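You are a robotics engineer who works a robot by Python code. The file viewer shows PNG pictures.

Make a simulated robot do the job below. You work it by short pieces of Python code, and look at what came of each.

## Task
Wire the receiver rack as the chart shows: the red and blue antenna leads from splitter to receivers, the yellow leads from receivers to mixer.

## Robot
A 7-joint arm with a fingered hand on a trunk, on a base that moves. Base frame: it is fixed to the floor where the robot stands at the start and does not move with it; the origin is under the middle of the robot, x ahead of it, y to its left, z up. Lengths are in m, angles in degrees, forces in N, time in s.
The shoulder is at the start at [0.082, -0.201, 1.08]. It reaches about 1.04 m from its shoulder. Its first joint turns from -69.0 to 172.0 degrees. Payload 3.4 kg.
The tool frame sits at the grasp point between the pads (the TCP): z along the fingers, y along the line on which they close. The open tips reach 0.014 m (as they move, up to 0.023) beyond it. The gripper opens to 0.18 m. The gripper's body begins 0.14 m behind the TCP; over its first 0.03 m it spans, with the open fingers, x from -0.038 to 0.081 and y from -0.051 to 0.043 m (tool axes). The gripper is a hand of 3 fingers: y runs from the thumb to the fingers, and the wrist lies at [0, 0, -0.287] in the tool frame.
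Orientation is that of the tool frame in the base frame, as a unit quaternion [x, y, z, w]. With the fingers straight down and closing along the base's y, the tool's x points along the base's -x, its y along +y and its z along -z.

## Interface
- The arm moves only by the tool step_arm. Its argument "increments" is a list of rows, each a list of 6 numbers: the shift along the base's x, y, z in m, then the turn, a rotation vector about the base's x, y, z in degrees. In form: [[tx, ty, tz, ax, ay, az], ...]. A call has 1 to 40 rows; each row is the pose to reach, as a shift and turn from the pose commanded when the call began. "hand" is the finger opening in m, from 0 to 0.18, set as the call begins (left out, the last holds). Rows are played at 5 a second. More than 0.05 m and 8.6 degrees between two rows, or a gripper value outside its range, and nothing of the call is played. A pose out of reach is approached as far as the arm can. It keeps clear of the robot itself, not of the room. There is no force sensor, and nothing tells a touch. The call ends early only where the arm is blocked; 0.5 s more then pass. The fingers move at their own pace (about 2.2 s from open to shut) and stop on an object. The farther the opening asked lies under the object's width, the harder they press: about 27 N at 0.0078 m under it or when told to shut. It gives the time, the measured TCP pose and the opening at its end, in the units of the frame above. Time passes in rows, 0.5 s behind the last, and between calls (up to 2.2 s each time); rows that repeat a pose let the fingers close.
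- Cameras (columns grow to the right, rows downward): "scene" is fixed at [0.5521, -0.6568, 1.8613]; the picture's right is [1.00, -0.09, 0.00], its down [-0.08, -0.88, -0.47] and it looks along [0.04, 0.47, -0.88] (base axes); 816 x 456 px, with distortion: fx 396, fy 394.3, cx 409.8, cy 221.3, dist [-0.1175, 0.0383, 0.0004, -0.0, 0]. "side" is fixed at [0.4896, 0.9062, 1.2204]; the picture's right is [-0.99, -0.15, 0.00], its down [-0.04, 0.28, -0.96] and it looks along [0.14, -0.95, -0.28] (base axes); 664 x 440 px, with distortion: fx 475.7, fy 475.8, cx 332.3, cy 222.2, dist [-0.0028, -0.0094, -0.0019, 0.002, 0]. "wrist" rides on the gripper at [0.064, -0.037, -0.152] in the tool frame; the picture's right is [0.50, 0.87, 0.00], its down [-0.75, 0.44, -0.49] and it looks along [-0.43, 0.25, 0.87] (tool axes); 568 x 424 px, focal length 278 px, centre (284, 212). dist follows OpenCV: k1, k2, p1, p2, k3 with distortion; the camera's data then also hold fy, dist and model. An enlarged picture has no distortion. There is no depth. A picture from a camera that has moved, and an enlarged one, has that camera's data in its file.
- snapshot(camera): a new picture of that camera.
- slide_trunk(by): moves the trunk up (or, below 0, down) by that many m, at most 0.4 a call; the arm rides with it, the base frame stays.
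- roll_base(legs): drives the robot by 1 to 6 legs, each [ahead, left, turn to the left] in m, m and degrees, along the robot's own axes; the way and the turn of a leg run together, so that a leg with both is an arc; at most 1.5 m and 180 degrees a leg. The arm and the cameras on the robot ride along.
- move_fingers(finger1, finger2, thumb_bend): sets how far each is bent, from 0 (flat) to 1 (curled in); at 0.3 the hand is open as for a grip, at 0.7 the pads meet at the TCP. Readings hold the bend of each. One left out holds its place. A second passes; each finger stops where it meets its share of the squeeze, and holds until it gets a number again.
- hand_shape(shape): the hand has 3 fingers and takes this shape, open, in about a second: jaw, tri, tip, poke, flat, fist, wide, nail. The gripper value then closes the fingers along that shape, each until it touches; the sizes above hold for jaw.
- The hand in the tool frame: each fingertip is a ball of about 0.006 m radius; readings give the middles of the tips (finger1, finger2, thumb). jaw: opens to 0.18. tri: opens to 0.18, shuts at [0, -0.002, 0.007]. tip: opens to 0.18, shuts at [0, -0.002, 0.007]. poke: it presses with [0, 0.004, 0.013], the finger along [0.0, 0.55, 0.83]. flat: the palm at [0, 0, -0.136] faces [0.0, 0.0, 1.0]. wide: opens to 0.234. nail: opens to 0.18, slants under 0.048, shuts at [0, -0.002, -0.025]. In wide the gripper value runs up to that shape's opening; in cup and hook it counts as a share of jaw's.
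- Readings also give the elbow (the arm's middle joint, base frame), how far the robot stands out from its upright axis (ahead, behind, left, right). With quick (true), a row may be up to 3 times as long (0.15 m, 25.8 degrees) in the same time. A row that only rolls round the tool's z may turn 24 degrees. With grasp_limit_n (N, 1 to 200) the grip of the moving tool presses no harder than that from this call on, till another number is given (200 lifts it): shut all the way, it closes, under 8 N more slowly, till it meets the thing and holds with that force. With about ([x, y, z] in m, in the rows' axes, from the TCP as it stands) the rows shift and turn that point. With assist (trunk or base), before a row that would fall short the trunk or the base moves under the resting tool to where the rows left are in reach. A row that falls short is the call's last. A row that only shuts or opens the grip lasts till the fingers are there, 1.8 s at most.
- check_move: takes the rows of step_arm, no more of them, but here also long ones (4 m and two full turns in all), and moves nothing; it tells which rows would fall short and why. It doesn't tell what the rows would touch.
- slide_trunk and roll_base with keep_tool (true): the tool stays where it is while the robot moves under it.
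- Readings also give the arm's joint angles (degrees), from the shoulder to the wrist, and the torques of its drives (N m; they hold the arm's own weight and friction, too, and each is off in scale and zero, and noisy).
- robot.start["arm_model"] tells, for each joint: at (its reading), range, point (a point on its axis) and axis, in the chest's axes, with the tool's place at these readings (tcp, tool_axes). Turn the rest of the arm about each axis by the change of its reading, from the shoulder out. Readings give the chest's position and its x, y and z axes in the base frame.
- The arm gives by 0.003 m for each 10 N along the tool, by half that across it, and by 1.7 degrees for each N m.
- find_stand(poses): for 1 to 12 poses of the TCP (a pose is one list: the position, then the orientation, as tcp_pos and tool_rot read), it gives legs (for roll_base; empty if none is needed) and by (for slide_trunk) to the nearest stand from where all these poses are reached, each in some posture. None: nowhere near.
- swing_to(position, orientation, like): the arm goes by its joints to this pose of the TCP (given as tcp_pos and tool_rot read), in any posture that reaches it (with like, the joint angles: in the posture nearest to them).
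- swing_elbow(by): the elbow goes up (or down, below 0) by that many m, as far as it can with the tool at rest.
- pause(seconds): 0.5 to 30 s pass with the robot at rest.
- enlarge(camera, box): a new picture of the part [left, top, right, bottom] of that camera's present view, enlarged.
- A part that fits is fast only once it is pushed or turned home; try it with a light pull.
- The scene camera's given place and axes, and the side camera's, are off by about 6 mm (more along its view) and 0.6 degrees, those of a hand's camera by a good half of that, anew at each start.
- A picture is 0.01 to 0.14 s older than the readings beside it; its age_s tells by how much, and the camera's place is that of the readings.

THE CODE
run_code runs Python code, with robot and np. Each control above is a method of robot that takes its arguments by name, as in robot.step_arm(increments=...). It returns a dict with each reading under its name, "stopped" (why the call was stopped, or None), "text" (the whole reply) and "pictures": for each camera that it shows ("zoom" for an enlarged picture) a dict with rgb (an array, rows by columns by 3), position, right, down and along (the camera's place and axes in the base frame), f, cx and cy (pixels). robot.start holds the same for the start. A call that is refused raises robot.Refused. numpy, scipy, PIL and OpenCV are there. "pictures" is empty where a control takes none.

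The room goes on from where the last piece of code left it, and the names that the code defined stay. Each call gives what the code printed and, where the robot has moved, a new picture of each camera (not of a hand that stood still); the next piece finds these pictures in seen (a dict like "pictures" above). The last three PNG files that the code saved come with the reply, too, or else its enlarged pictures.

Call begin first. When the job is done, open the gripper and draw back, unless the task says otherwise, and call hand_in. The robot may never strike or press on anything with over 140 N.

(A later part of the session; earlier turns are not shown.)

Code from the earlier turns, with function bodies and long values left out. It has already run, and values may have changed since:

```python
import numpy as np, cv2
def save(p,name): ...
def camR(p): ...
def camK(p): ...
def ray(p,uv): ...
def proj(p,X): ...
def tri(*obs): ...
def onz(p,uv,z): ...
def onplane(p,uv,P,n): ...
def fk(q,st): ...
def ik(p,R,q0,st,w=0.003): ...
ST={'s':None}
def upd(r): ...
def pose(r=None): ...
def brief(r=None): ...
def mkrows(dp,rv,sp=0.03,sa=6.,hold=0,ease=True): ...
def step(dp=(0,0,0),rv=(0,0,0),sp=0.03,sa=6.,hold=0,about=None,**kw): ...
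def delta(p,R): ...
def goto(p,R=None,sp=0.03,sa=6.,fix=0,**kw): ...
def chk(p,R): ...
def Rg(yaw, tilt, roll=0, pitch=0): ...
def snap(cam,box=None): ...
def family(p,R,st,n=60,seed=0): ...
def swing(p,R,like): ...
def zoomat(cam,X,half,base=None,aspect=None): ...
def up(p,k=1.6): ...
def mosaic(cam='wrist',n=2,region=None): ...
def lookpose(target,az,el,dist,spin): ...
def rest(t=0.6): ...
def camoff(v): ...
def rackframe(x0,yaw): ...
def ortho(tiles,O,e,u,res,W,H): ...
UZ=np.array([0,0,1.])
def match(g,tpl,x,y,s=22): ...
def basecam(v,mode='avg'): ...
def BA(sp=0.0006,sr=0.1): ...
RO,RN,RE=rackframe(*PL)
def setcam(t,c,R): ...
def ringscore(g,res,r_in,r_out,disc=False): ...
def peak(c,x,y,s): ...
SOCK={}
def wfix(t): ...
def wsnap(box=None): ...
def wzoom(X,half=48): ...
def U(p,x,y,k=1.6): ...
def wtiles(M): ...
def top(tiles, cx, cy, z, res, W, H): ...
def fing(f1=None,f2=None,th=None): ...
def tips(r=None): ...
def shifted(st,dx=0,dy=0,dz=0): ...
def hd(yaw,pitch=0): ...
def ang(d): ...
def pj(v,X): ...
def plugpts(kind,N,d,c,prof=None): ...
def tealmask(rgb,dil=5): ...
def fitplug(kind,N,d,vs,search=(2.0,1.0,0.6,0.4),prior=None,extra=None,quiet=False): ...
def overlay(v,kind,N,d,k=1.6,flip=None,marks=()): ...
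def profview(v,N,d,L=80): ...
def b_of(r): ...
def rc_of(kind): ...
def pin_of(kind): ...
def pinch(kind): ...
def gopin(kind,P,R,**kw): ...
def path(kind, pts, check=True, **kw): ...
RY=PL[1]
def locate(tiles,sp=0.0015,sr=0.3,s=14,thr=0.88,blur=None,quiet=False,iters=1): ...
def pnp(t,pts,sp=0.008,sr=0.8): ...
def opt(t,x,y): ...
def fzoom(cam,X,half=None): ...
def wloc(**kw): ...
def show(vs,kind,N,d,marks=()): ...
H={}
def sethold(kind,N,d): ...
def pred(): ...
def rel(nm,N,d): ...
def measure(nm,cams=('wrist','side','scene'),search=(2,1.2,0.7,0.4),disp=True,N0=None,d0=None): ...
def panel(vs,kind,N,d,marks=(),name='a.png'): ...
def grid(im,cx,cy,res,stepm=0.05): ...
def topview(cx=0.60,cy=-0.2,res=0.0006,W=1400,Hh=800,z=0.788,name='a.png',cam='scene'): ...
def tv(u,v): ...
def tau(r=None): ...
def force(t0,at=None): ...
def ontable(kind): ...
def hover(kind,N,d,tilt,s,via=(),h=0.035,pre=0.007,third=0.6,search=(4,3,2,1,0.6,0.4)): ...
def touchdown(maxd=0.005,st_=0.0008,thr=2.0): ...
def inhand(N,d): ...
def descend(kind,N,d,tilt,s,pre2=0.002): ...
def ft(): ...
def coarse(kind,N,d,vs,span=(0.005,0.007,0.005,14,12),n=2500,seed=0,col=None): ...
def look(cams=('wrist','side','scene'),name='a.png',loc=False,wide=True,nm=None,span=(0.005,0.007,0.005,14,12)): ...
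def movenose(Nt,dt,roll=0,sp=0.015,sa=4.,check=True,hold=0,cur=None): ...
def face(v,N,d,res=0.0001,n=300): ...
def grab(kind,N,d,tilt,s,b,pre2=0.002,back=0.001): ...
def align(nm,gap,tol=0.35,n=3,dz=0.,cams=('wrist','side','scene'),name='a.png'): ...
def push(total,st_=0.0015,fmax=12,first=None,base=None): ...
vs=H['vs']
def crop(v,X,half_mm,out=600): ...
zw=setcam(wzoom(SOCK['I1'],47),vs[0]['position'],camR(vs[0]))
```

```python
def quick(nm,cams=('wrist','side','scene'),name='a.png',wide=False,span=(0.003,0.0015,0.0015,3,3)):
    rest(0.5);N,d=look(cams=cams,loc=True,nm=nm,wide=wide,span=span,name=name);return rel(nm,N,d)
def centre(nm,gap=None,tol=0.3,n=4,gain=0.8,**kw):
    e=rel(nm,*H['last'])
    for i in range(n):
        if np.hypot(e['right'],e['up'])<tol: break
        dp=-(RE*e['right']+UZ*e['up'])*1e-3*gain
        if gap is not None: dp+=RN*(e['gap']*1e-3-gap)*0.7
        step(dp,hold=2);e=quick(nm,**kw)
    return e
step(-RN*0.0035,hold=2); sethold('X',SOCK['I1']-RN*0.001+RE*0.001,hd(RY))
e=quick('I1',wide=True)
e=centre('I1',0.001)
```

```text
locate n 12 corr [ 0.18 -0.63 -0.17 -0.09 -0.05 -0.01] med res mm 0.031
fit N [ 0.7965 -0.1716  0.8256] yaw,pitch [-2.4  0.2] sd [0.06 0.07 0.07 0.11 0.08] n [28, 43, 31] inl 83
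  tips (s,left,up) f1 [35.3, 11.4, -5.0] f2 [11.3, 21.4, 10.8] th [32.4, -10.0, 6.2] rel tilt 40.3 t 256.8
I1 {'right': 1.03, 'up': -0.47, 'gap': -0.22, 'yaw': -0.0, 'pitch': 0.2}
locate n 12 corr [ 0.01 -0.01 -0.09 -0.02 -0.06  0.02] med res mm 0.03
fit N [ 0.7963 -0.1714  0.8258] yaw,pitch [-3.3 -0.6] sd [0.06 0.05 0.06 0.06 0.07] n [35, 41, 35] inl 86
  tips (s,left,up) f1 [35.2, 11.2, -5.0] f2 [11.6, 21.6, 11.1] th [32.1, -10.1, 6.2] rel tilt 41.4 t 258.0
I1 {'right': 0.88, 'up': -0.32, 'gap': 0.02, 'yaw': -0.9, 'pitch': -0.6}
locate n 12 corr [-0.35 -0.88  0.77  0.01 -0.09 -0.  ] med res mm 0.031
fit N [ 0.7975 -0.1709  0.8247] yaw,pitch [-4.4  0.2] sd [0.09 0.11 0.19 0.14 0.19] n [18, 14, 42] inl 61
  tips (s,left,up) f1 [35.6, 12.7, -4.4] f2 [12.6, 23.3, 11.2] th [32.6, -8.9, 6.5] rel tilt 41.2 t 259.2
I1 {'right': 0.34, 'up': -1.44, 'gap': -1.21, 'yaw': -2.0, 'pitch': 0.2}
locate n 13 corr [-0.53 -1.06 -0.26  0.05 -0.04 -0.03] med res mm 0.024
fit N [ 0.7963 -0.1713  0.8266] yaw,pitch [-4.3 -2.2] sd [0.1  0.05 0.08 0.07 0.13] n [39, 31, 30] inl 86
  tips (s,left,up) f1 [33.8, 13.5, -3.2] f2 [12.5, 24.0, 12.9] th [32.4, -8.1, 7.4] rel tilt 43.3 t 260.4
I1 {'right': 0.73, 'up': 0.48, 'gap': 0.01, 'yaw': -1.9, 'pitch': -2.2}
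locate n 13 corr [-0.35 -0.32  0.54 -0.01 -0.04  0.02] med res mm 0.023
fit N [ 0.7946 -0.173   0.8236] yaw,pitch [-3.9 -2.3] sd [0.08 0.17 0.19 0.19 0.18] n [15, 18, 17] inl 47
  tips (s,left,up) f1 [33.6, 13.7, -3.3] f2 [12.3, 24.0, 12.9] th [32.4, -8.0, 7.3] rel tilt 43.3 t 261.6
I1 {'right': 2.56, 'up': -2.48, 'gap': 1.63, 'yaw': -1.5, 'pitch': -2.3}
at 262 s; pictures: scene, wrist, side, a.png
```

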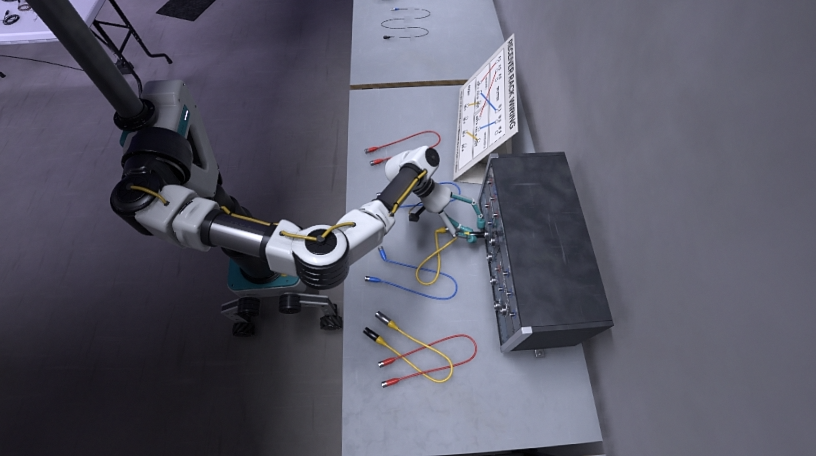

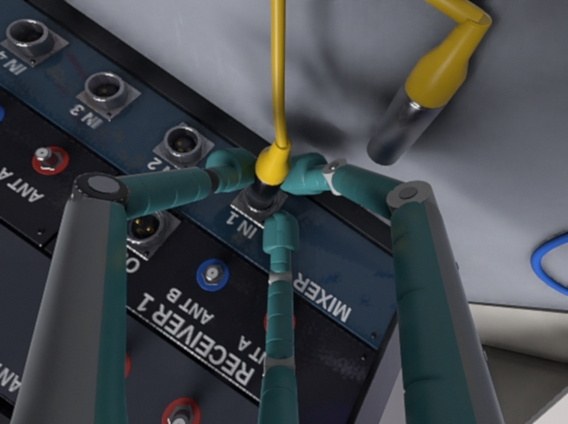

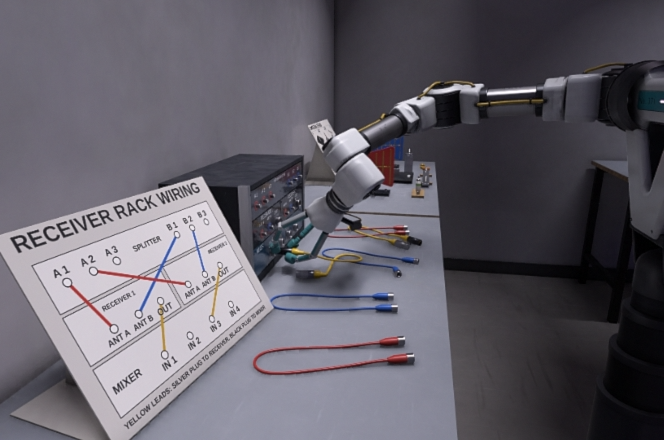

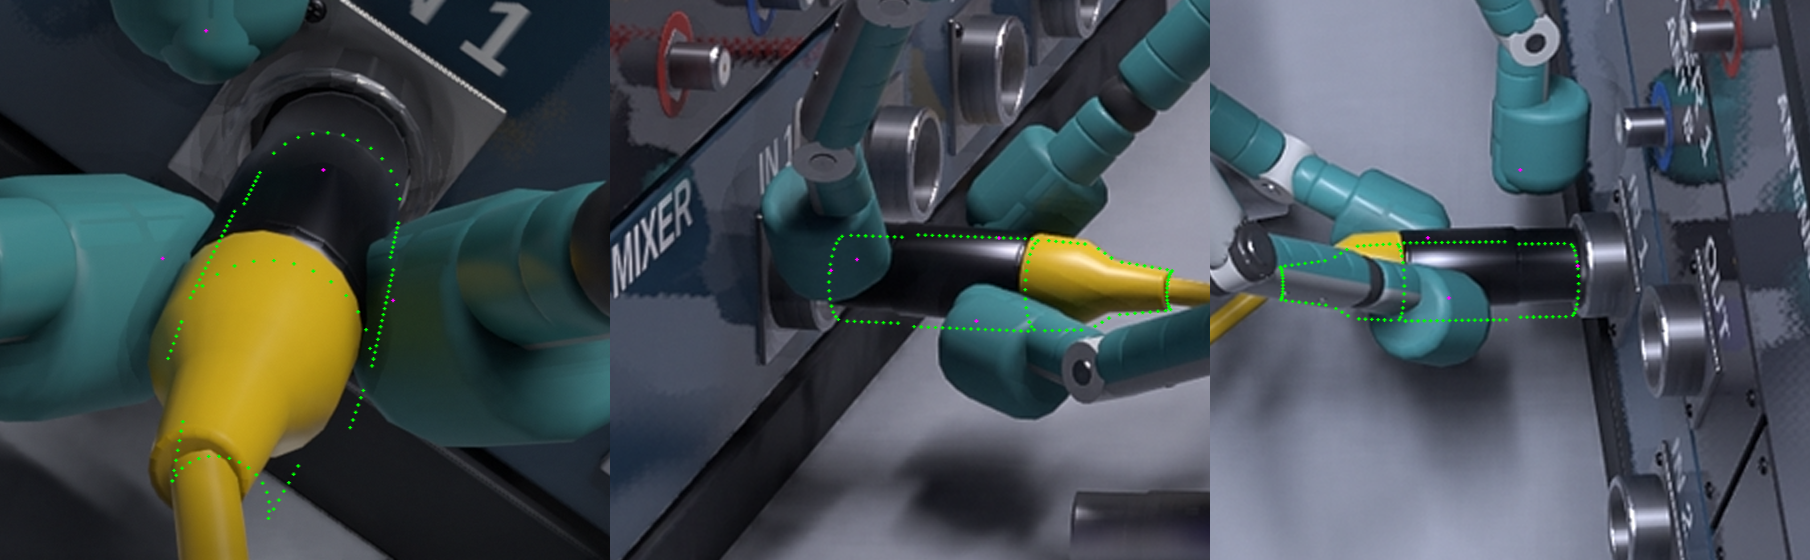

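```python
def quick(nm,cams=('wrist','side','scene'),name='a.png',wide=True,span=(0.003,0.003,0.003,5,5)):
    rest(0.5);N,d=look(cams=cams,loc=True,nm=nm,wide=wide,span=span,name=name);return rel(nm,N,d)
step(-RN*0.003,hold=2); sethold('X',SOCK['I1']-RN*0.002,hd(RY-2,-2))
e=quick('I1',span=(0.004,0.004,0.004,7,7))
```

```text
locate n 13 corr [ 0.91  0.47 -0.3   0.01 -0.03  0.04] med res mm 0.019
fit N [ 0.7918 -0.1707  0.8282] yaw,pitch [-4.   1.5] sd [0.06 0.06 0.06 0.07 0.08] n [47, 23, 40] inl 88
  tips (s,left,up) f1 [35.2, 12.4, -4.4] f2 [12.9, 22.7, 10.3] th [33.2, -9.3, 6.1] rel tilt 39.8 t 263.0
I1 {'right': 0.3, 'up': 2.13, 'gap': 4.49, 'yaw': -1.6, 'pitch': 1.5}
at 263 s; pictures: scene, wrist, side, a.png
```

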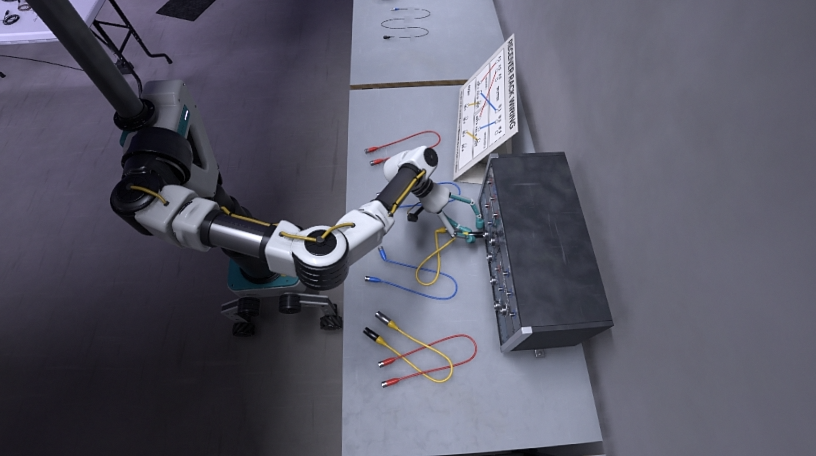

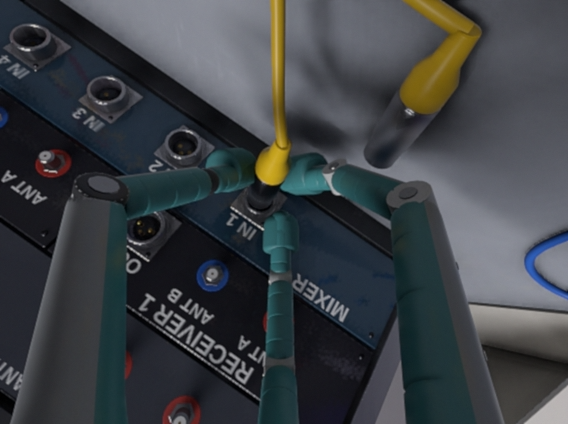

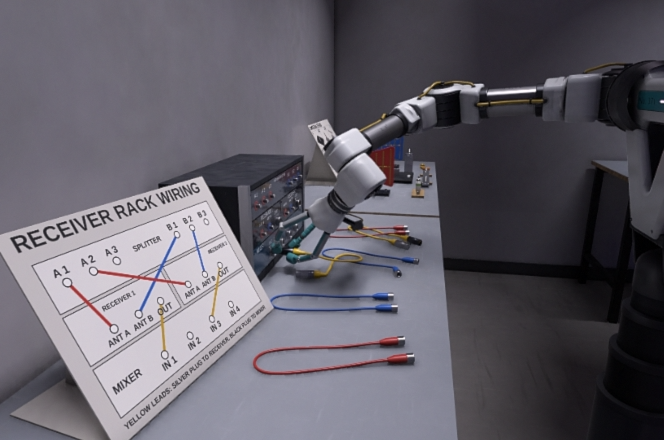

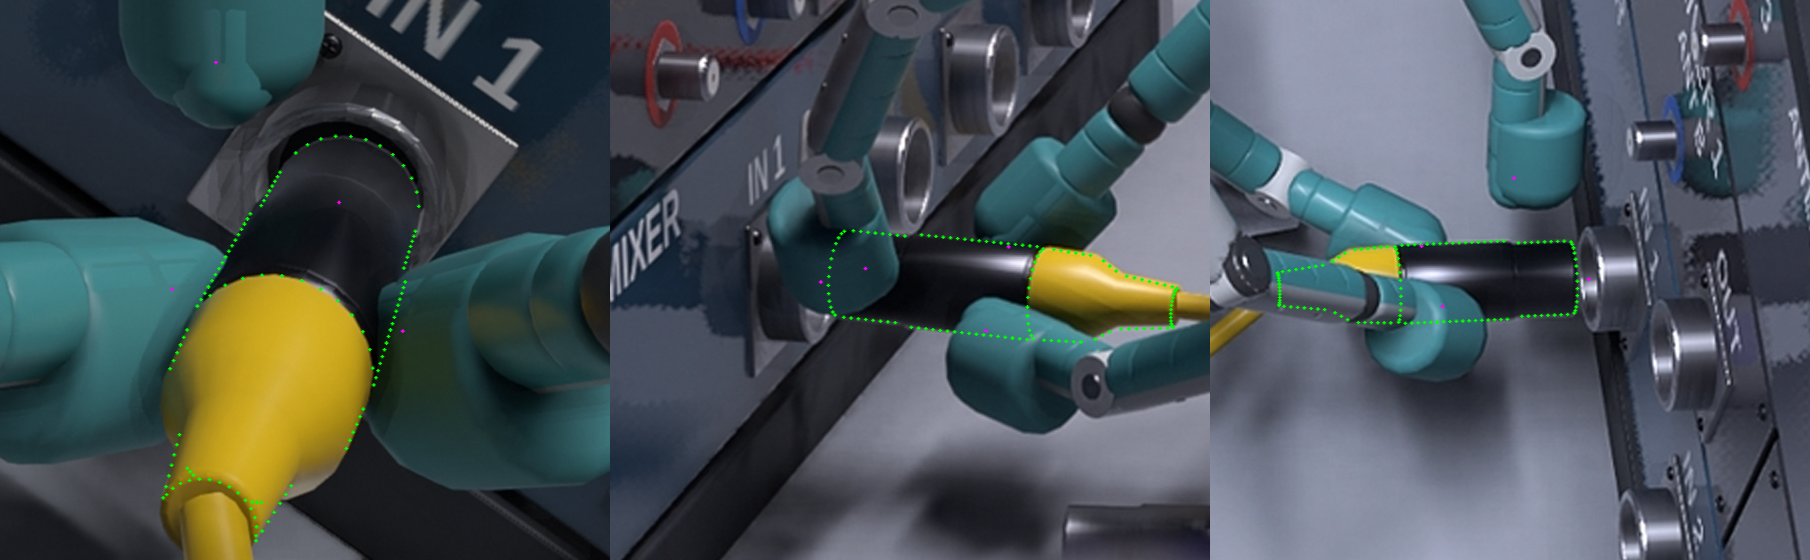

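```python
def enter(nm,tol=0.4,n=8,near=0.9,adv=1.8,inside=-0.9,**kw):
    e=rel(nm,*H['last']);last=None
    for i in range(n):
        lat=-(RE*e['right']+UZ*e['up'])*1e-3;err=np.hypot(e['right'],e['up'])
        if e['gap']<inside: print('ENTERED');return e
        if last=='adv' and e['gap']<0.35: step(-RN*0.003,hold=2);last='back'
        elif e['gap']<near+0.9 and err<tol: step(RN*(e['gap']+adv)*1e-3+lat*0.5,hold=2);last='adv'
        else: step(lat*0.9+RN*(e['gap']-near)*1e-3*0.9,sp=0.004,hold=2);last='ctr'
        print('>>',last);e=quick(nm,**kw)
    if e['gap']<inside: print('ENTERED')
    return e
e=enter('I1')
```

```text
>> ctr
locate n 12 corr [ 0.42 -0.67  1.   -0.01 -0.01  0.03] med res mm 0.025
fit N [ 0.7949 -0.1706  0.8269] yaw,pitch [-3.9  1.9] sd [0.05 0.06 0.06 0.07 0.08] n [40, 25, 42] inl 81
  tips (s,left,up) f1 [35.0, 12.1, -5.9] f2 [12.7, 22.4, 8.7] th [33.1, -9.6, 4.6] rel tilt 39.4 t 264.1
I1 {'right': 0.08, 'up': 0.78, 'gap': 1.45, 'yaw': -1.5, 'pitch': 1.9}
>> ctr
locate n 12 corr [ 0.54  0.5  -0.67  0.05  0.02 -0.04] med res mm 0.035
fit N [ 0.7971 -0.1705  0.8258] yaw,pitch [-3.7  2.4] sd [0.08 0.06 0.1  0.07 0.13] n [38, 19, 37] inl 72
  tips (s,left,up) f1 [36.4, 11.0, -3.5] f2 [13.9, 21.2, 11.0] th [34.5, -10.7, 7.1] rel tilt 38.8 t 265.4
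I1 {'right': -0.12, 'up': -0.26, 'gap': -0.79, 'yaw': -1.3, 'pitch': 2.4}
>> adv
locate n 12 corr [ 0.63  0.51 -0.66  0.04  0.01 -0.03] med res mm 0.03
fit N [ 0.7963 -0.1702  0.8263] yaw,pitch [-3.3  3.1] sd [0.07 0.05 0.09 0.08 0.13] n [31, 26, 30] inl 74
  tips (s,left,up) f1 [35.7, 11.0, -3.5] f2 [13.0, 21.1, 10.6] th [33.8, -10.7, 7.0] rel tilt 38.1 t 266.5
I1 {'right': -0.31, 'up': 0.19, 'gap': -0.0, 'yaw': -0.9, 'pitch': 3.1}
>> back
locate n 11 corr [ 0.36 -0.45  0.28  0.04 -0.01 -0.04] med res mm 0.025
fit N [ 0.7932 -0.1699  0.8255] yaw,pitch [-4.1  1.5] sd [0.06 0.07 0.07 0.09 0.11] n [38, 29, 38] inl 83
  tips (s,left,up) f1 [35.3, 12.0, -5.6] f2 [13.0, 22.3, 9.2] th [33.3, -9.7, 4.9] rel tilt 39.9 t 267.8
I1 {'right': -0.51, 'up': -0.62, 'gap': 3.13, 'yaw': -1.7, 'pitch': 1.5}
>> ctr
locate n 12 corr [-0.74  0.19 -0.23  0.02  0.02 -0.  ] med res mm 0.028
fit N [ 0.7952 -0.1707  0.827 ] yaw,pitch [-3.9  1.3] sd [0.05 0.06 0.06 0.09 0.08] n [35, 38, 37] inl 84
  tips (s,left,up) f1 [33.2, 11.8, -5.5] f2 [11.0, 22.2, 9.4] th [31.3, -9.8, 5.1] rel tilt 40.0 t 269.0
I1 {'right': 0.26, 'up': 0.87, 'gap': 1.1, 'yaw': -1.5, 'pitch': 1.3}
>> ctr
locate n 12 corr [-0.81 -0.67  0.36  0.02 -0.07  0.01] med res mm 0.021
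fit N [ 0.7956 -0.1706  0.8261] yaw,pitch [-4.   1.8] sd [0.06 0.06 0.06 0.08 0.08] n [38, 29, 35] inl 86
  tips (s,left,up) f1 [34.1, 12.3, -5.3] f2 [11.7, 22.6, 9.3] th [32.0, -9.4, 5.2] rel tilt 39.5 t 270.3
I1 {'right': 0.07, 'up': -0.05, 'gap': 0.77, 'yaw': -1.6, 'pitch': 1.8}
>> adv
locate n 12 corr [ 0.12 -0.55 -1.15  0.05 -0.07  0.04] med res mm 0.023
fit N [ 0.7969 -0.1705  0.8258] yaw,pitch [-3.4  0.9] sd [0.08 0.06 0.06 0.08 0.08] n [40, 22, 36] inl 79
  tips (s,left,up) f1 [35.0, 12.7, -3.5] f2 [12.7, 22.8, 11.4] th [33.3, -9.0, 7.1] rel tilt 40.0 t 271.5
I1 {'right': -0.06, 'up': -0.3, 'gap': -0.56, 'yaw': -1.0, 'pitch': 0.9}
>> back
locate n 12 corr [ 1.08  0.21  0.42  0.07 -0.08  0.02] med res mm 0.023
fit N [ 0.7953 -0.1703  0.8259] yaw,pitch [-4.2  1.6] sd [0.06 0.05 0.06 0.07 0.07] n [42, 24, 38] inl 80
  tips (s,left,up) f1 [35.1, 10.8, -5.4] f2 [12.9, 21.3, 9.3] th [33.0, -10.8, 5.1] rel tilt 39.8 t 272.7
I1 {'right': -0.15, 'up': -0.21, 'gap': 1.03, 'yaw': -1.8, 'pitch': 1.6}
at 273 s; pictures: scene, wrist, side, a.png
```

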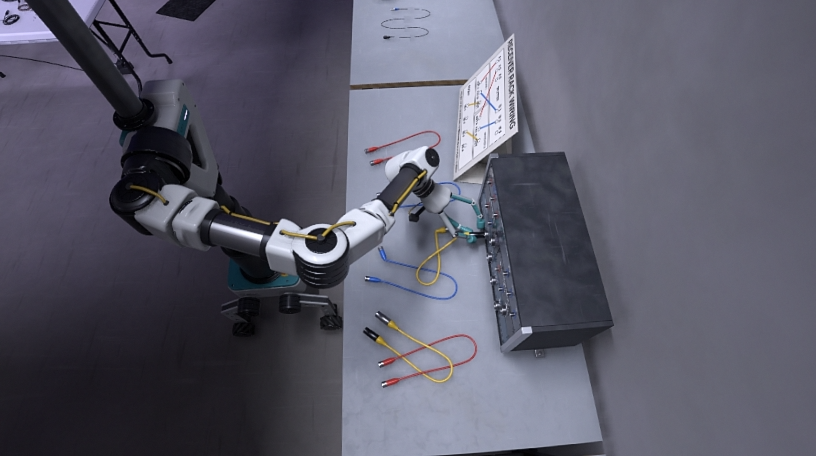

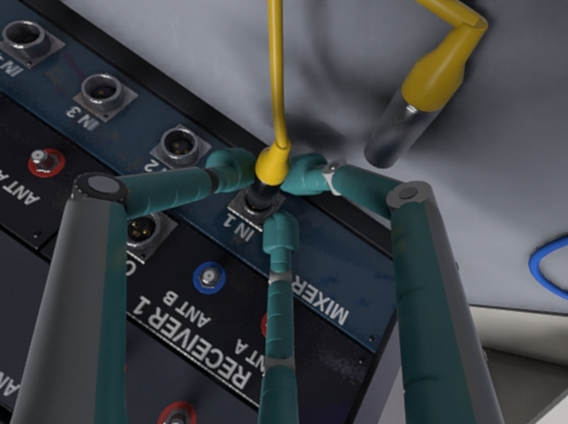

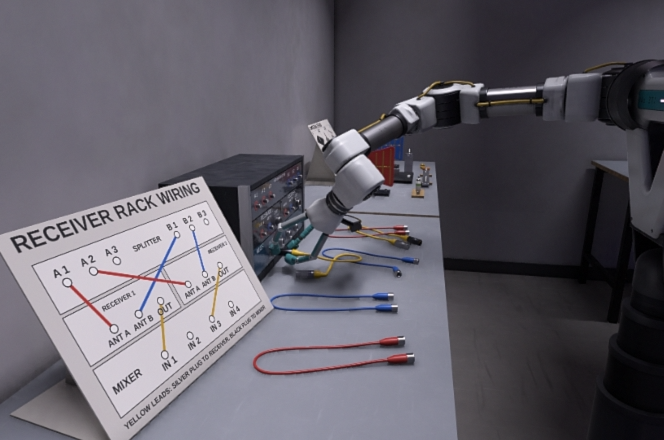

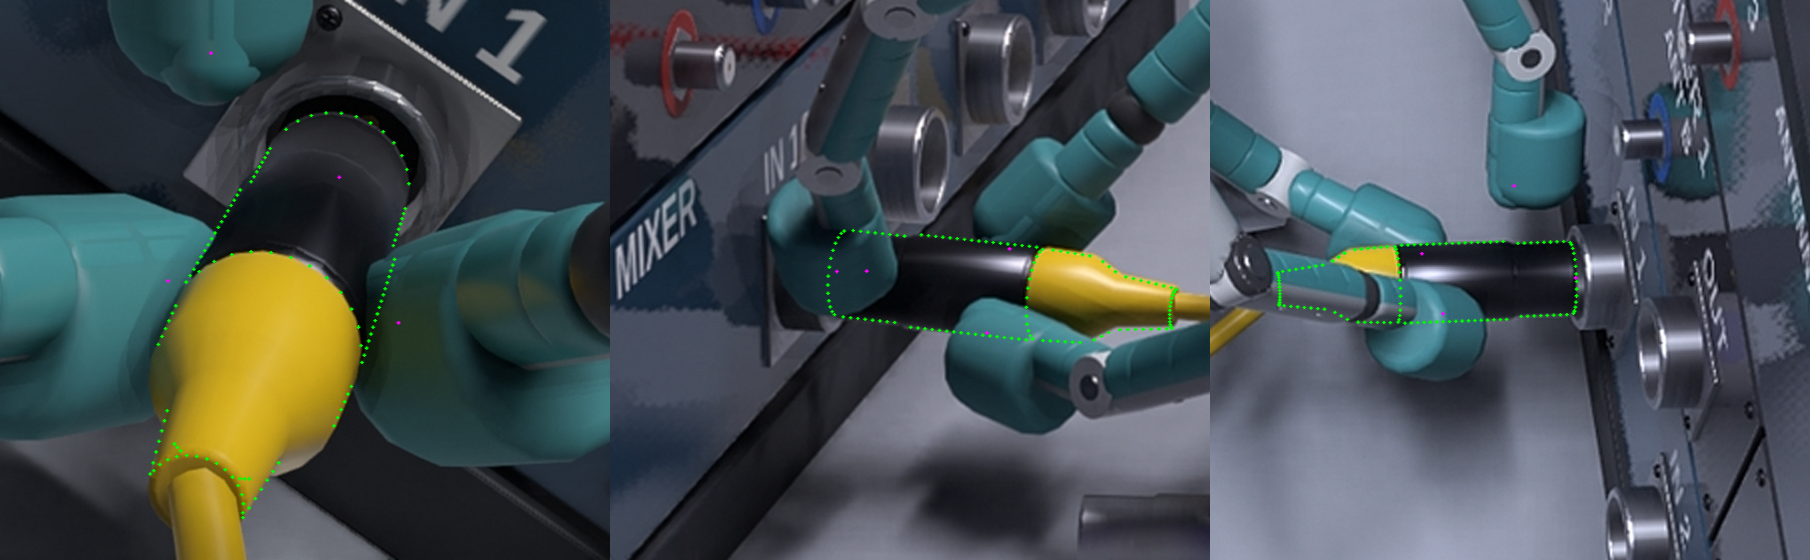

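```python
step(RN*0.0005,hold=2); H['t0']=tau()
def fprint():
    F=force(H['t0']);Fr=np.array([-F@RN,F@RE,F[2]]);print('   F(back,right,up)',Fr.round(1),np.array(ST['s']['fingertips'])[[0,2]].round(4).tolist());return Fr
for i in range(4):
    step(RN*0.0015,hold=2);fprint();e=quick('I1')
```

```text
F(back,right,up) [2.2 1.1 0.3] [[0.0076, 0.001, 0.0064], [-0.0001, -0.0219, 0.0061]]
locate n 12 corr [ 0.3   0.75 -0.36  0.08 -0.12  0.07] med res mm 0.024
fit N [ 0.7963 -0.1701  0.8263] yaw,pitch [-3.5  1.4] sd [0.08 0.06 0.06 0.08 0.08] n [40, 31, 30] inl 80
  tips (s,left,up) f1 [34.3, 11.5, -4.3] f2 [12.0, 21.7, 10.5] th [32.5, -10.1, 6.2] rel tilt 39.8 t 274.6
I1 {'right': -0.47, 'up': 0.2, 'gap': 0.03, 'yaw': -1.1, 'pitch': 1.4}
   F(back,right,up) [4.5 1.6 1.1] [[0.0085, -0.0002, 0.0056], [-0.0001, -0.0219, 0.0061]]
locate n 12 corr [-0.28 -0.4   0.07  0.02 -0.08 -0.11] med res mm 0.02
fit N [ 0.7968 -0.17    0.8261] yaw,pitch [-2.7  1.4] sd [0.08 0.06 0.05 0.07 0.07] n [46, 23, 29] inl 82
  tips (s,left,up) f1 [33.7, 11.3, -4.8] f2 [9.8, 22.0, 9.7] th [30.9, -9.5, 5.5] rel tilt 39.3 t 275.8
I1 {'right': -0.54, 'up': -0.03, 'gap': -0.49, 'yaw': -0.3, 'pitch': 1.4}
   F(back,right,up) [6.8 2.  1.6] [[0.0085, -0.0002, 0.0056], [-0.0001, -0.0227, 0.006]]
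locate n 12 corr [-0.05  0.25  0.33  0.07 -0.05 -0.06] med res mm 0.022
fit N [ 0.7969 -0.1699  0.826 ] yaw,pitch [-2.   1.1] sd [0.08 0.05 0.07 0.07 0.09] n [39, 22, 39] inl 77
  tips (s,left,up) f1 [34.2, 11.1, -4.4] f2 [10.3, 21.5, 10.3] th [32.0, -10.5, 6.2] rel tilt 39.3 t 277.0
I1 {'right': -0.69, 'up': -0.11, 'gap': -0.55, 'yaw': 0.4, 'pitch': 1.1}
   F(back,right,up) [9.1 2.  2.1] [[0.0095, -0.0001, 0.0055], [-0.0001, -0.0227, 0.006]]
locate n 12 corr [-0.21 -0.63 -0.23  0.01 -0.03 -0.05] med res mm 0.031
fit N [ 0.7968 -0.1699  0.826 ] yaw,pitch [-1.7  0.4] sd [0.07 0.06 0.07 0.08 0.11] n [38, 29, 35] inl 79
  tips (s,left,up) f1 [34.1, 13.1, -4.6] f2 [9.4, 23.3, 10.8] th [31.3, -8.6, 6.6] rel tilt 39.5 t 278.2
I1 {'right': -0.65, 'up': -0.06, 'gap': -0.45, 'yaw': 0.6, 'pitch': 0.4}
at 278 s; pictures: scene, wrist, side, a.png
```

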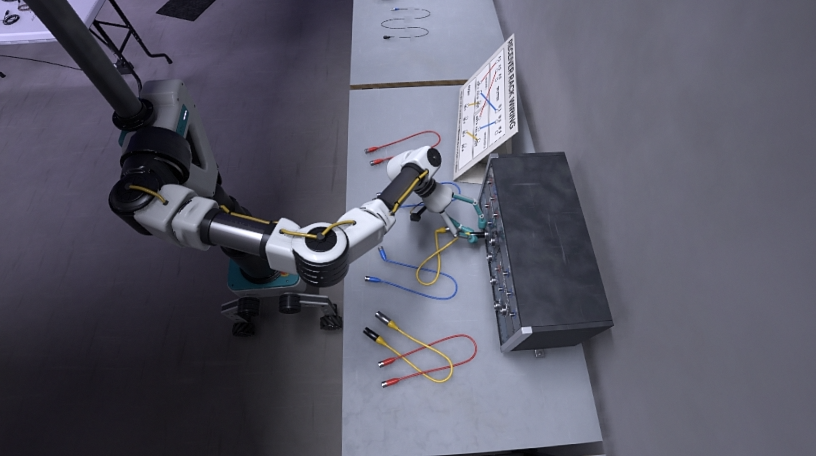

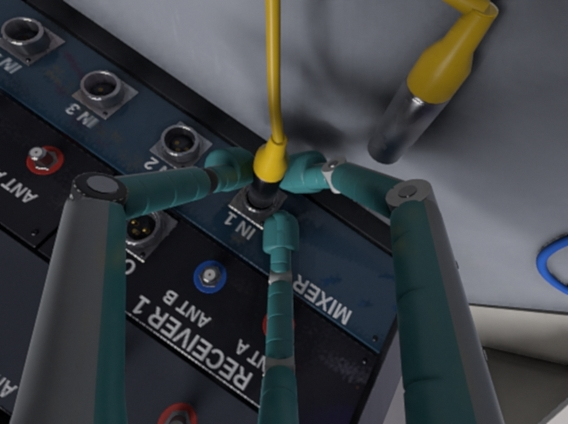

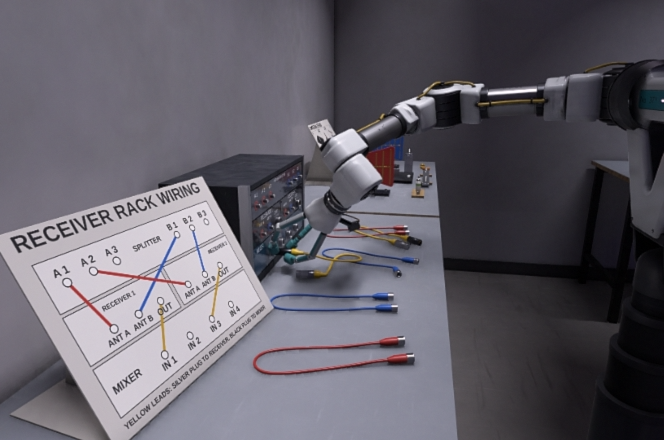

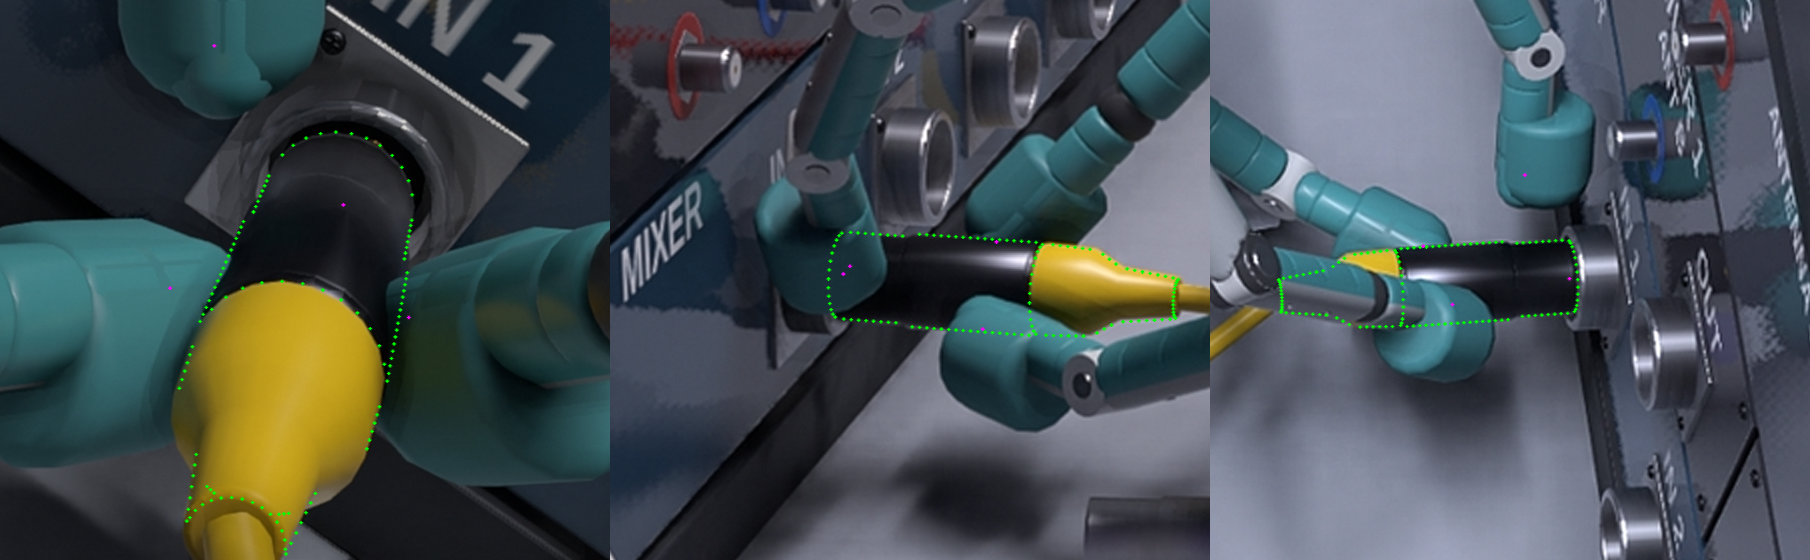

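```python
step(-RN*0.008,sp=0.003,hold=2); sethold('X',SOCK['I1']-RN*0.002,hd(RY)); e=quick('I1')
c,R=H['vs'][0]['position'],camR(H['vs'][0])
ims=[]
for nm in ['I3','I2','R1O']:
    z=setcam(wzoom(SOCK[nm],47),c,R);im=ortho([z],SOCK[nm],RE,UZ,0.00005,640,640);im=(255*(im/255.)**0.7).astype(np.uint8).copy()
    for rr in (9,10,11,12,13): 
        for a in range(0,360,45): cv2.circle(im,(int(320+rr*20*np.cos(np.radians(a))),int(320+rr*20*np.sin(np.radians(a)))),1,(0,255,0) if rr!=10 else (255,0,0),-1)
    ims.append(im)
save(np.hstack(ims),'b.png')
```

```text
locate n 12 corr [ 0.39  0.61  0.57  0.01 -0.1   0.03] med res mm 0.021
fit N [ 0.7937 -0.1705  0.8263] yaw,pitch [-3.2  0.8] sd [0.06 0.05 0.07 0.1  0.09] n [33, 33, 38] inl 79
  tips (s,left,up) f1 [34.2, 12.1, -5.0] f2 [12.2, 21.5, 8.4] th [33.5, -9.8, 3.9] rel tilt 40.2 t 280.5
I1 {'right': 0.02, 'up': 0.23, 'gap': 2.61, 'yaw': -0.8, 'pitch': 0.8}
at 280 s; pictures: scene, wrist, side, a.png, b.png
```

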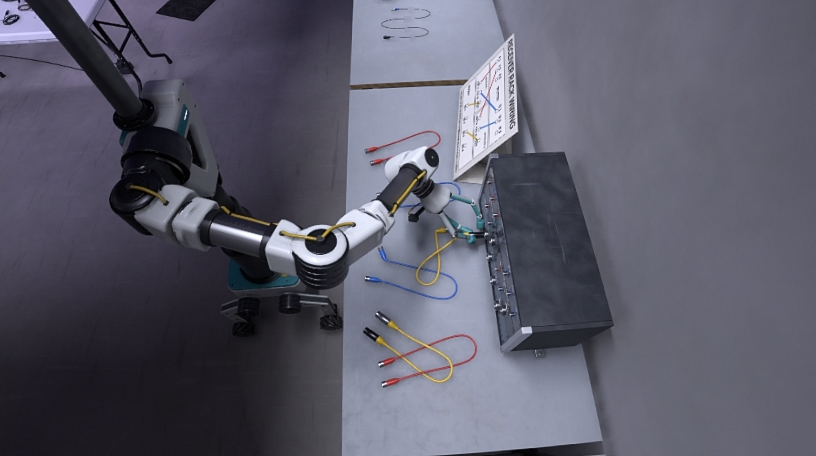

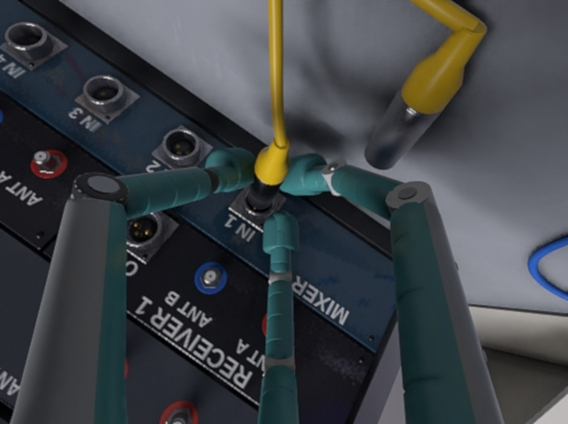

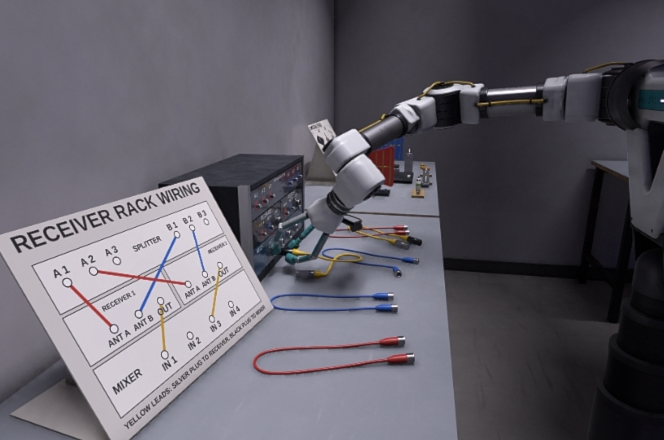

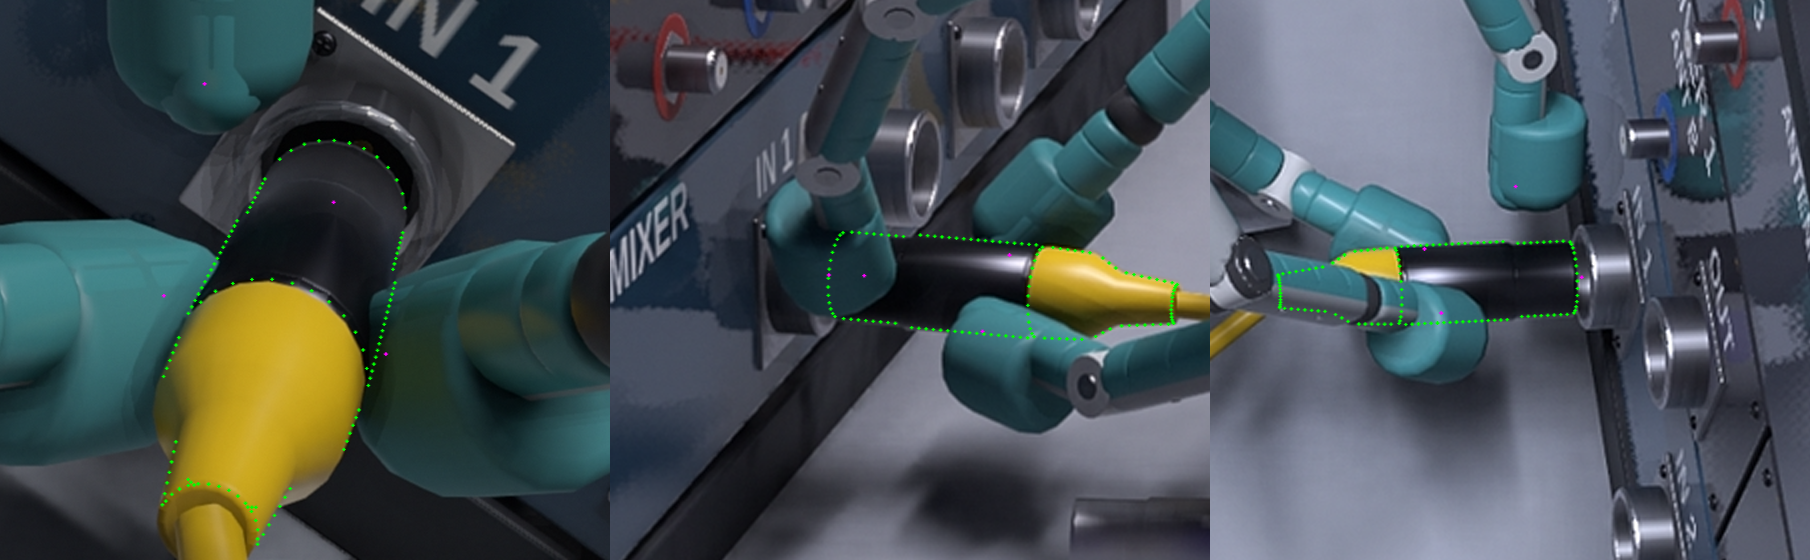

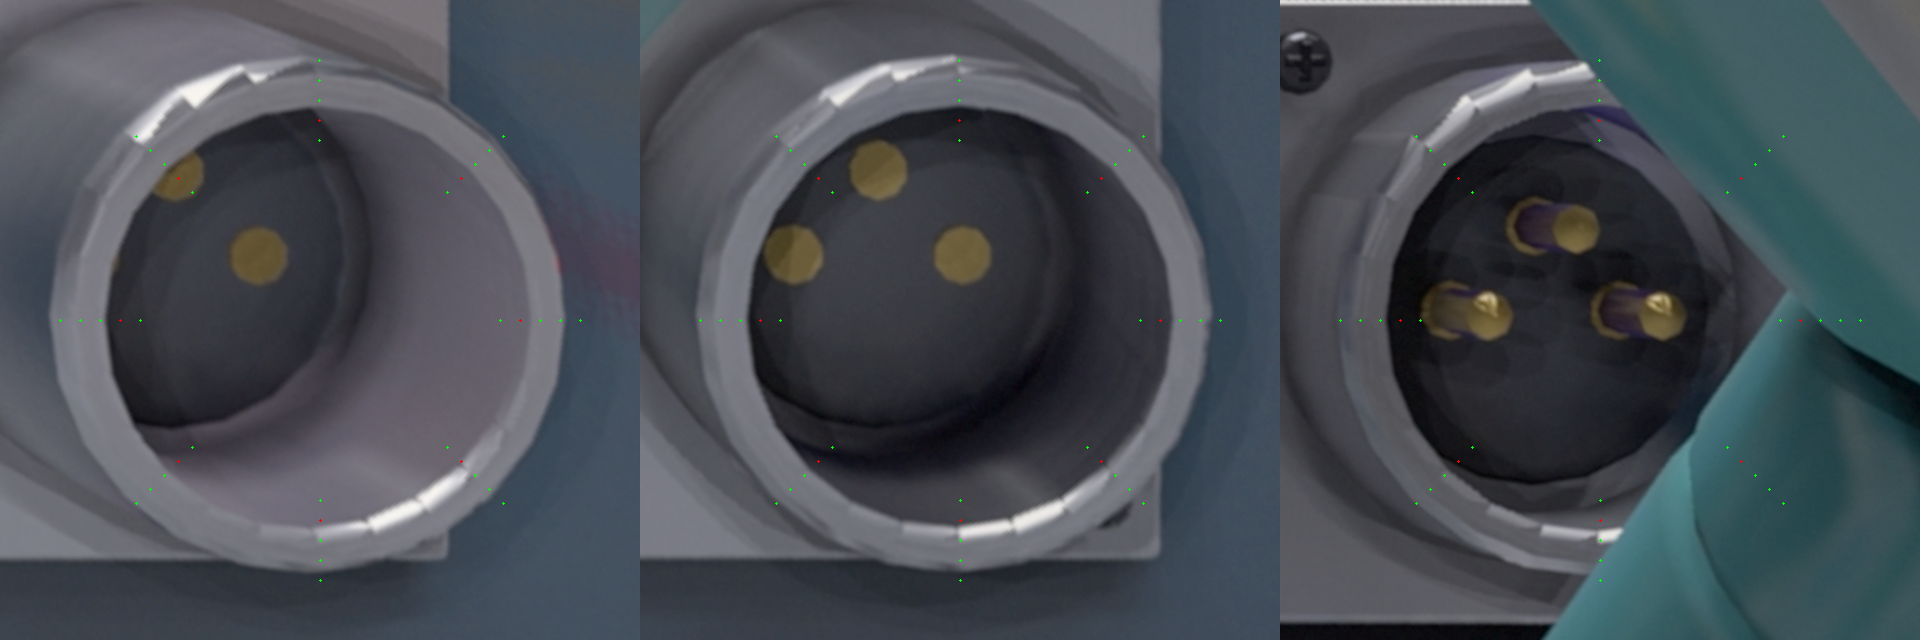

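```python
movenose(SOCK['I1']-RN*0.003-UZ*0.002,hd(RY,-8),sp=0.004,sa=2,hold=2,cur=H['last']); e=quick('I1')
step(RN*0.001,hold=2); H['t0']=tau()
for i in range(3):
    step(RN*0.0015,hold=2);fprint();e=quick('I1')
```

```text
locate n 11 corr [ 0.1  -0.77 -0.02 -0.08 -0.16 -0.04] med res mm 0.027
fit N [ 0.7932 -0.1699  0.8245] yaw,pitch [-2.5 -7.4] sd [0.06 0.05 0.07 0.06 0.08] n [45, 25, 47] inl 94
  tips (s,left,up) f1 [33.9, 12.9, -4.1] f2 [11.8, 22.1, 9.2] th [33.2, -9.1, 4.7] rel tilt 39.7 t 283.0
I1 {'right': -0.48, 'up': -1.65, 'gap': 3.18, 'yaw': -0.1, 'pitch': -7.4}
   F(back,right,up) [ 0.3 -0.1  0.5] [[0.0064, 0.0014, 0.0052], [0.0005, -0.0215, 0.0056]]
locate n 10 corr [ 0.2   0.29  0.1  -0.03 -0.11 -0.06] med res mm 0.021
fit N [ 0.7957 -0.1695  0.824 ] yaw,pitch [-2.4 -7.2] sd [0.05 0.08 0.07 0.07 0.07] n [42, 38, 34] inl 84
  tips (s,left,up) f1 [34.3, 12.3, -3.7] f2 [12.1, 21.5, 9.5] th [33.6, -9.6, 5.1] rel tilt 39.4 t 285.0
I1 {'right': -1.01, 'up': -2.08, 'gap': 0.65, 'yaw': -0.0, 'pitch': -7.2}
   F(back,right,up) [2.5 0.6 1.1] [[0.0064, 0.0014, 0.0052], [0.0005, -0.0215, 0.0056]]
locate n 11 corr [ 0.25  0.88  0.23 -0.05 -0.04 -0.04] med res mm 0.022
fit N [ 0.7964 -0.1701  0.8241] yaw,pitch [-2.  -6.7] sd [0.06 0.06 0.08 0.06 0.07] n [43, 24, 41] inl 96
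  tips (s,left,up) f1 [33.8, 11.8, -4.7] f2 [11.4, 20.8, 8.4] th [33.2, -10.2, 4.1] rel tilt 38.9 t 286.3
I1 {'right': -0.47, 'up': -1.98, 'gap': -0.04, 'yaw': 0.4, 'pitch': -6.7}
   F(back,right,up) [4.5 1.3 1.3] [[0.008, 0.0003, 0.005], [0.0005, -0.0215, 0.0056]]
locate n 11 corr [ 0.35  0.66 -0.37 -0.09 -0.07  0.06] med res mm 0.024
fit N [ 0.7964 -0.1701  0.8241] yaw,pitch [-1.9 -7.9] sd [0.06 0.06 0.06 0.06 0.06] n [44, 32, 41] inl 93
  tips (s,left,up) f1 [34.6, 10.8, -4.3] f2 [10.9, 20.8, 9.8] th [32.7, -10.1, 5.2] rel tilt 39.8 t 287.4
I1 {'right': -0.45, 'up': -1.97, 'gap': -0.05, 'yaw': 0.4, 'pitch': -7.9}
at 287 s; pictures: scene, wrist, side, a.png
```

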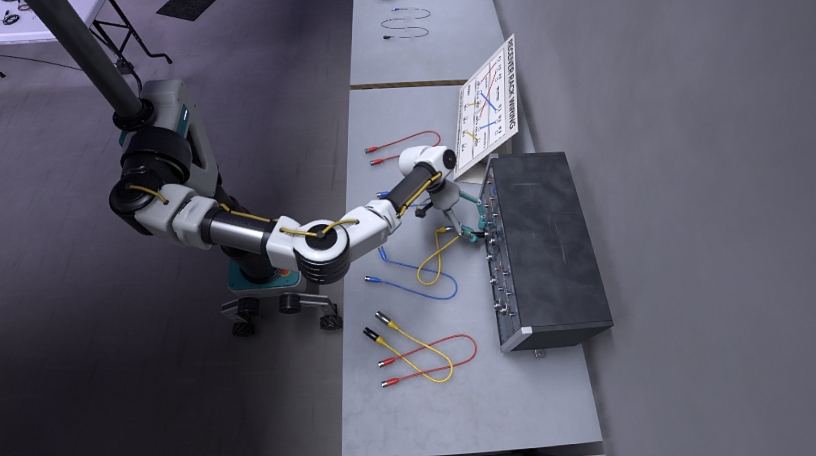

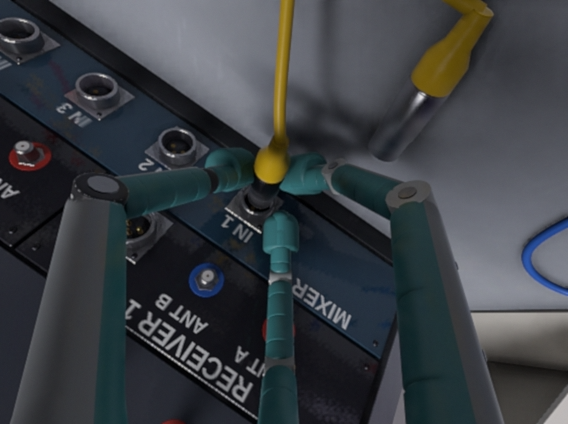

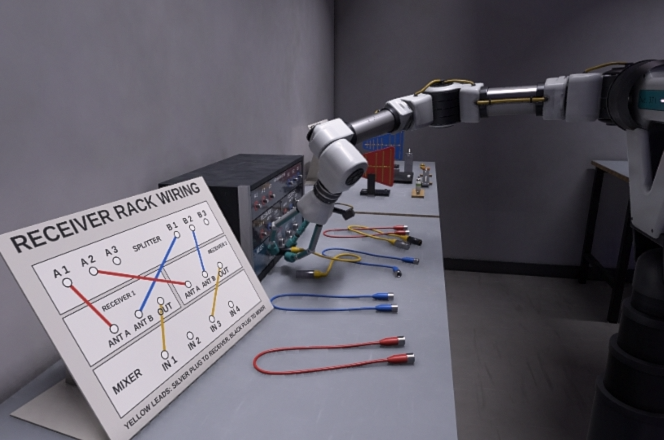

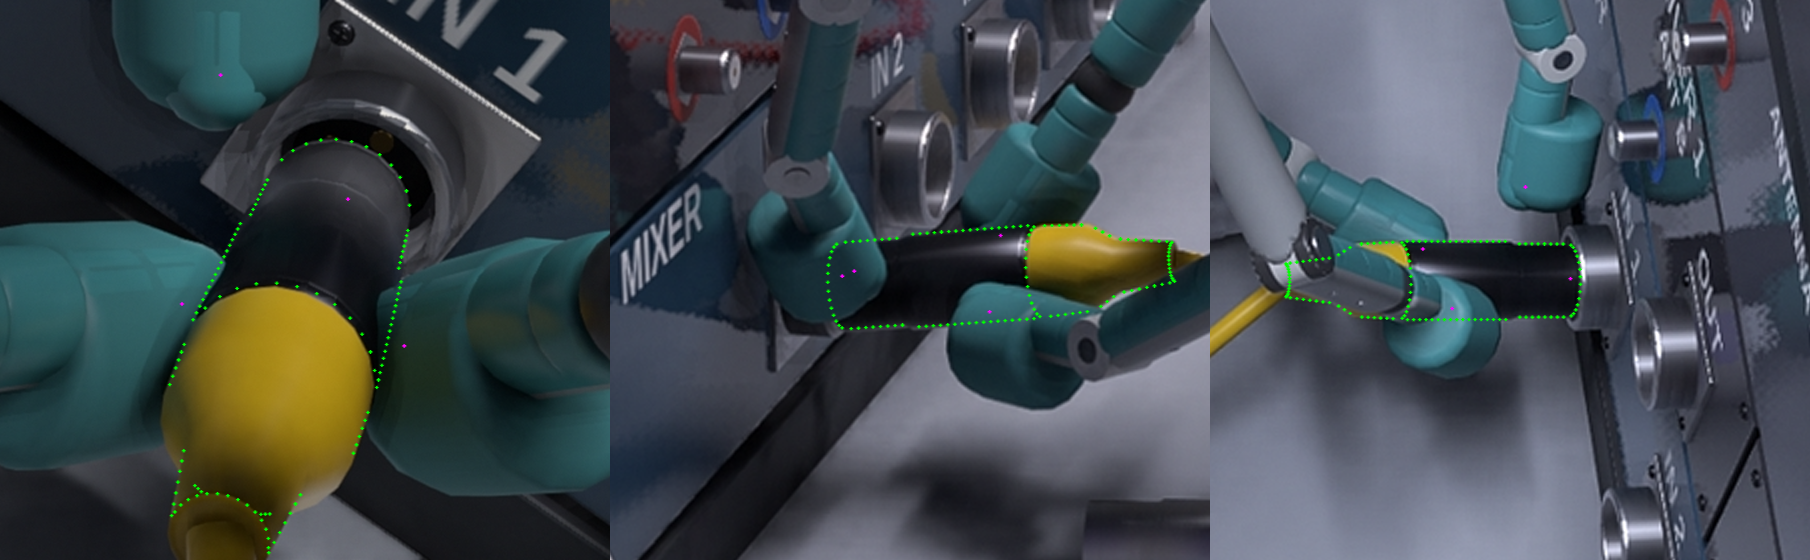

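```python
step(-RN*0.002,hold=1); step(UZ*0.0022+RE*0.0004,sp=0.0007,hold=2); fprint(); e=quick('I1')
step(RN*0.002,hold=2); fprint(); e=quick('I1')
```

```text
F(back,right,up) [ 0.4 -0.   0.1] [[0.0071, 0.0013, 0.0049], [0.0005, -0.0215, 0.0056]]
locate n 11 corr [ 1.22 -0.12 -0.07 -0.06 -0.07 -0.  ] med res mm 0.017
fit N [ 0.7962 -0.1705  0.8248] yaw,pitch [-2.7 -9.6] sd [0.05 0.06 0.07 0.07 0.07] n [37, 33, 43] inl 94
  tips (s,left,up) f1 [35.5, 12.6, -3.4] f2 [13.2, 22.0, 11.0] th [34.4, -9.3, 5.7] rel tilt 41.8 t 290.1
I1 {'right': -0.08, 'up': -1.27, 'gap': 0.12, 'yaw': -0.3, 'pitch': -9.6}
   F(back,right,up) [3.5 0.9 1.2] [[0.0085, 0.0003, 0.0042], [0.0005, -0.0215, 0.0056]]
locate n 11 corr [-0.53  0.62 -0.15 -0.01 -0.15  0.  ] med res mm 0.026
fit N [ 0.7963 -0.1704  0.8247] yaw,pitch [ -2.3 -10.7] sd [0.07 0.06 0.07 0.06 0.07] n [38, 40, 43] inl 99
  tips (s,left,up) f1 [33.8, 11.5, -4.3] f2 [10.0, 21.4, 10.7] th [31.3, -9.7, 5.1] rel tilt 42.5 t 291.3
I1 {'right': -0.13, 'up': -1.37, 'gap': 0.03, 'yaw': 0.0, 'pitch': -10.7}
at 291 s; pictures: scene, wrist, side, a.png
```

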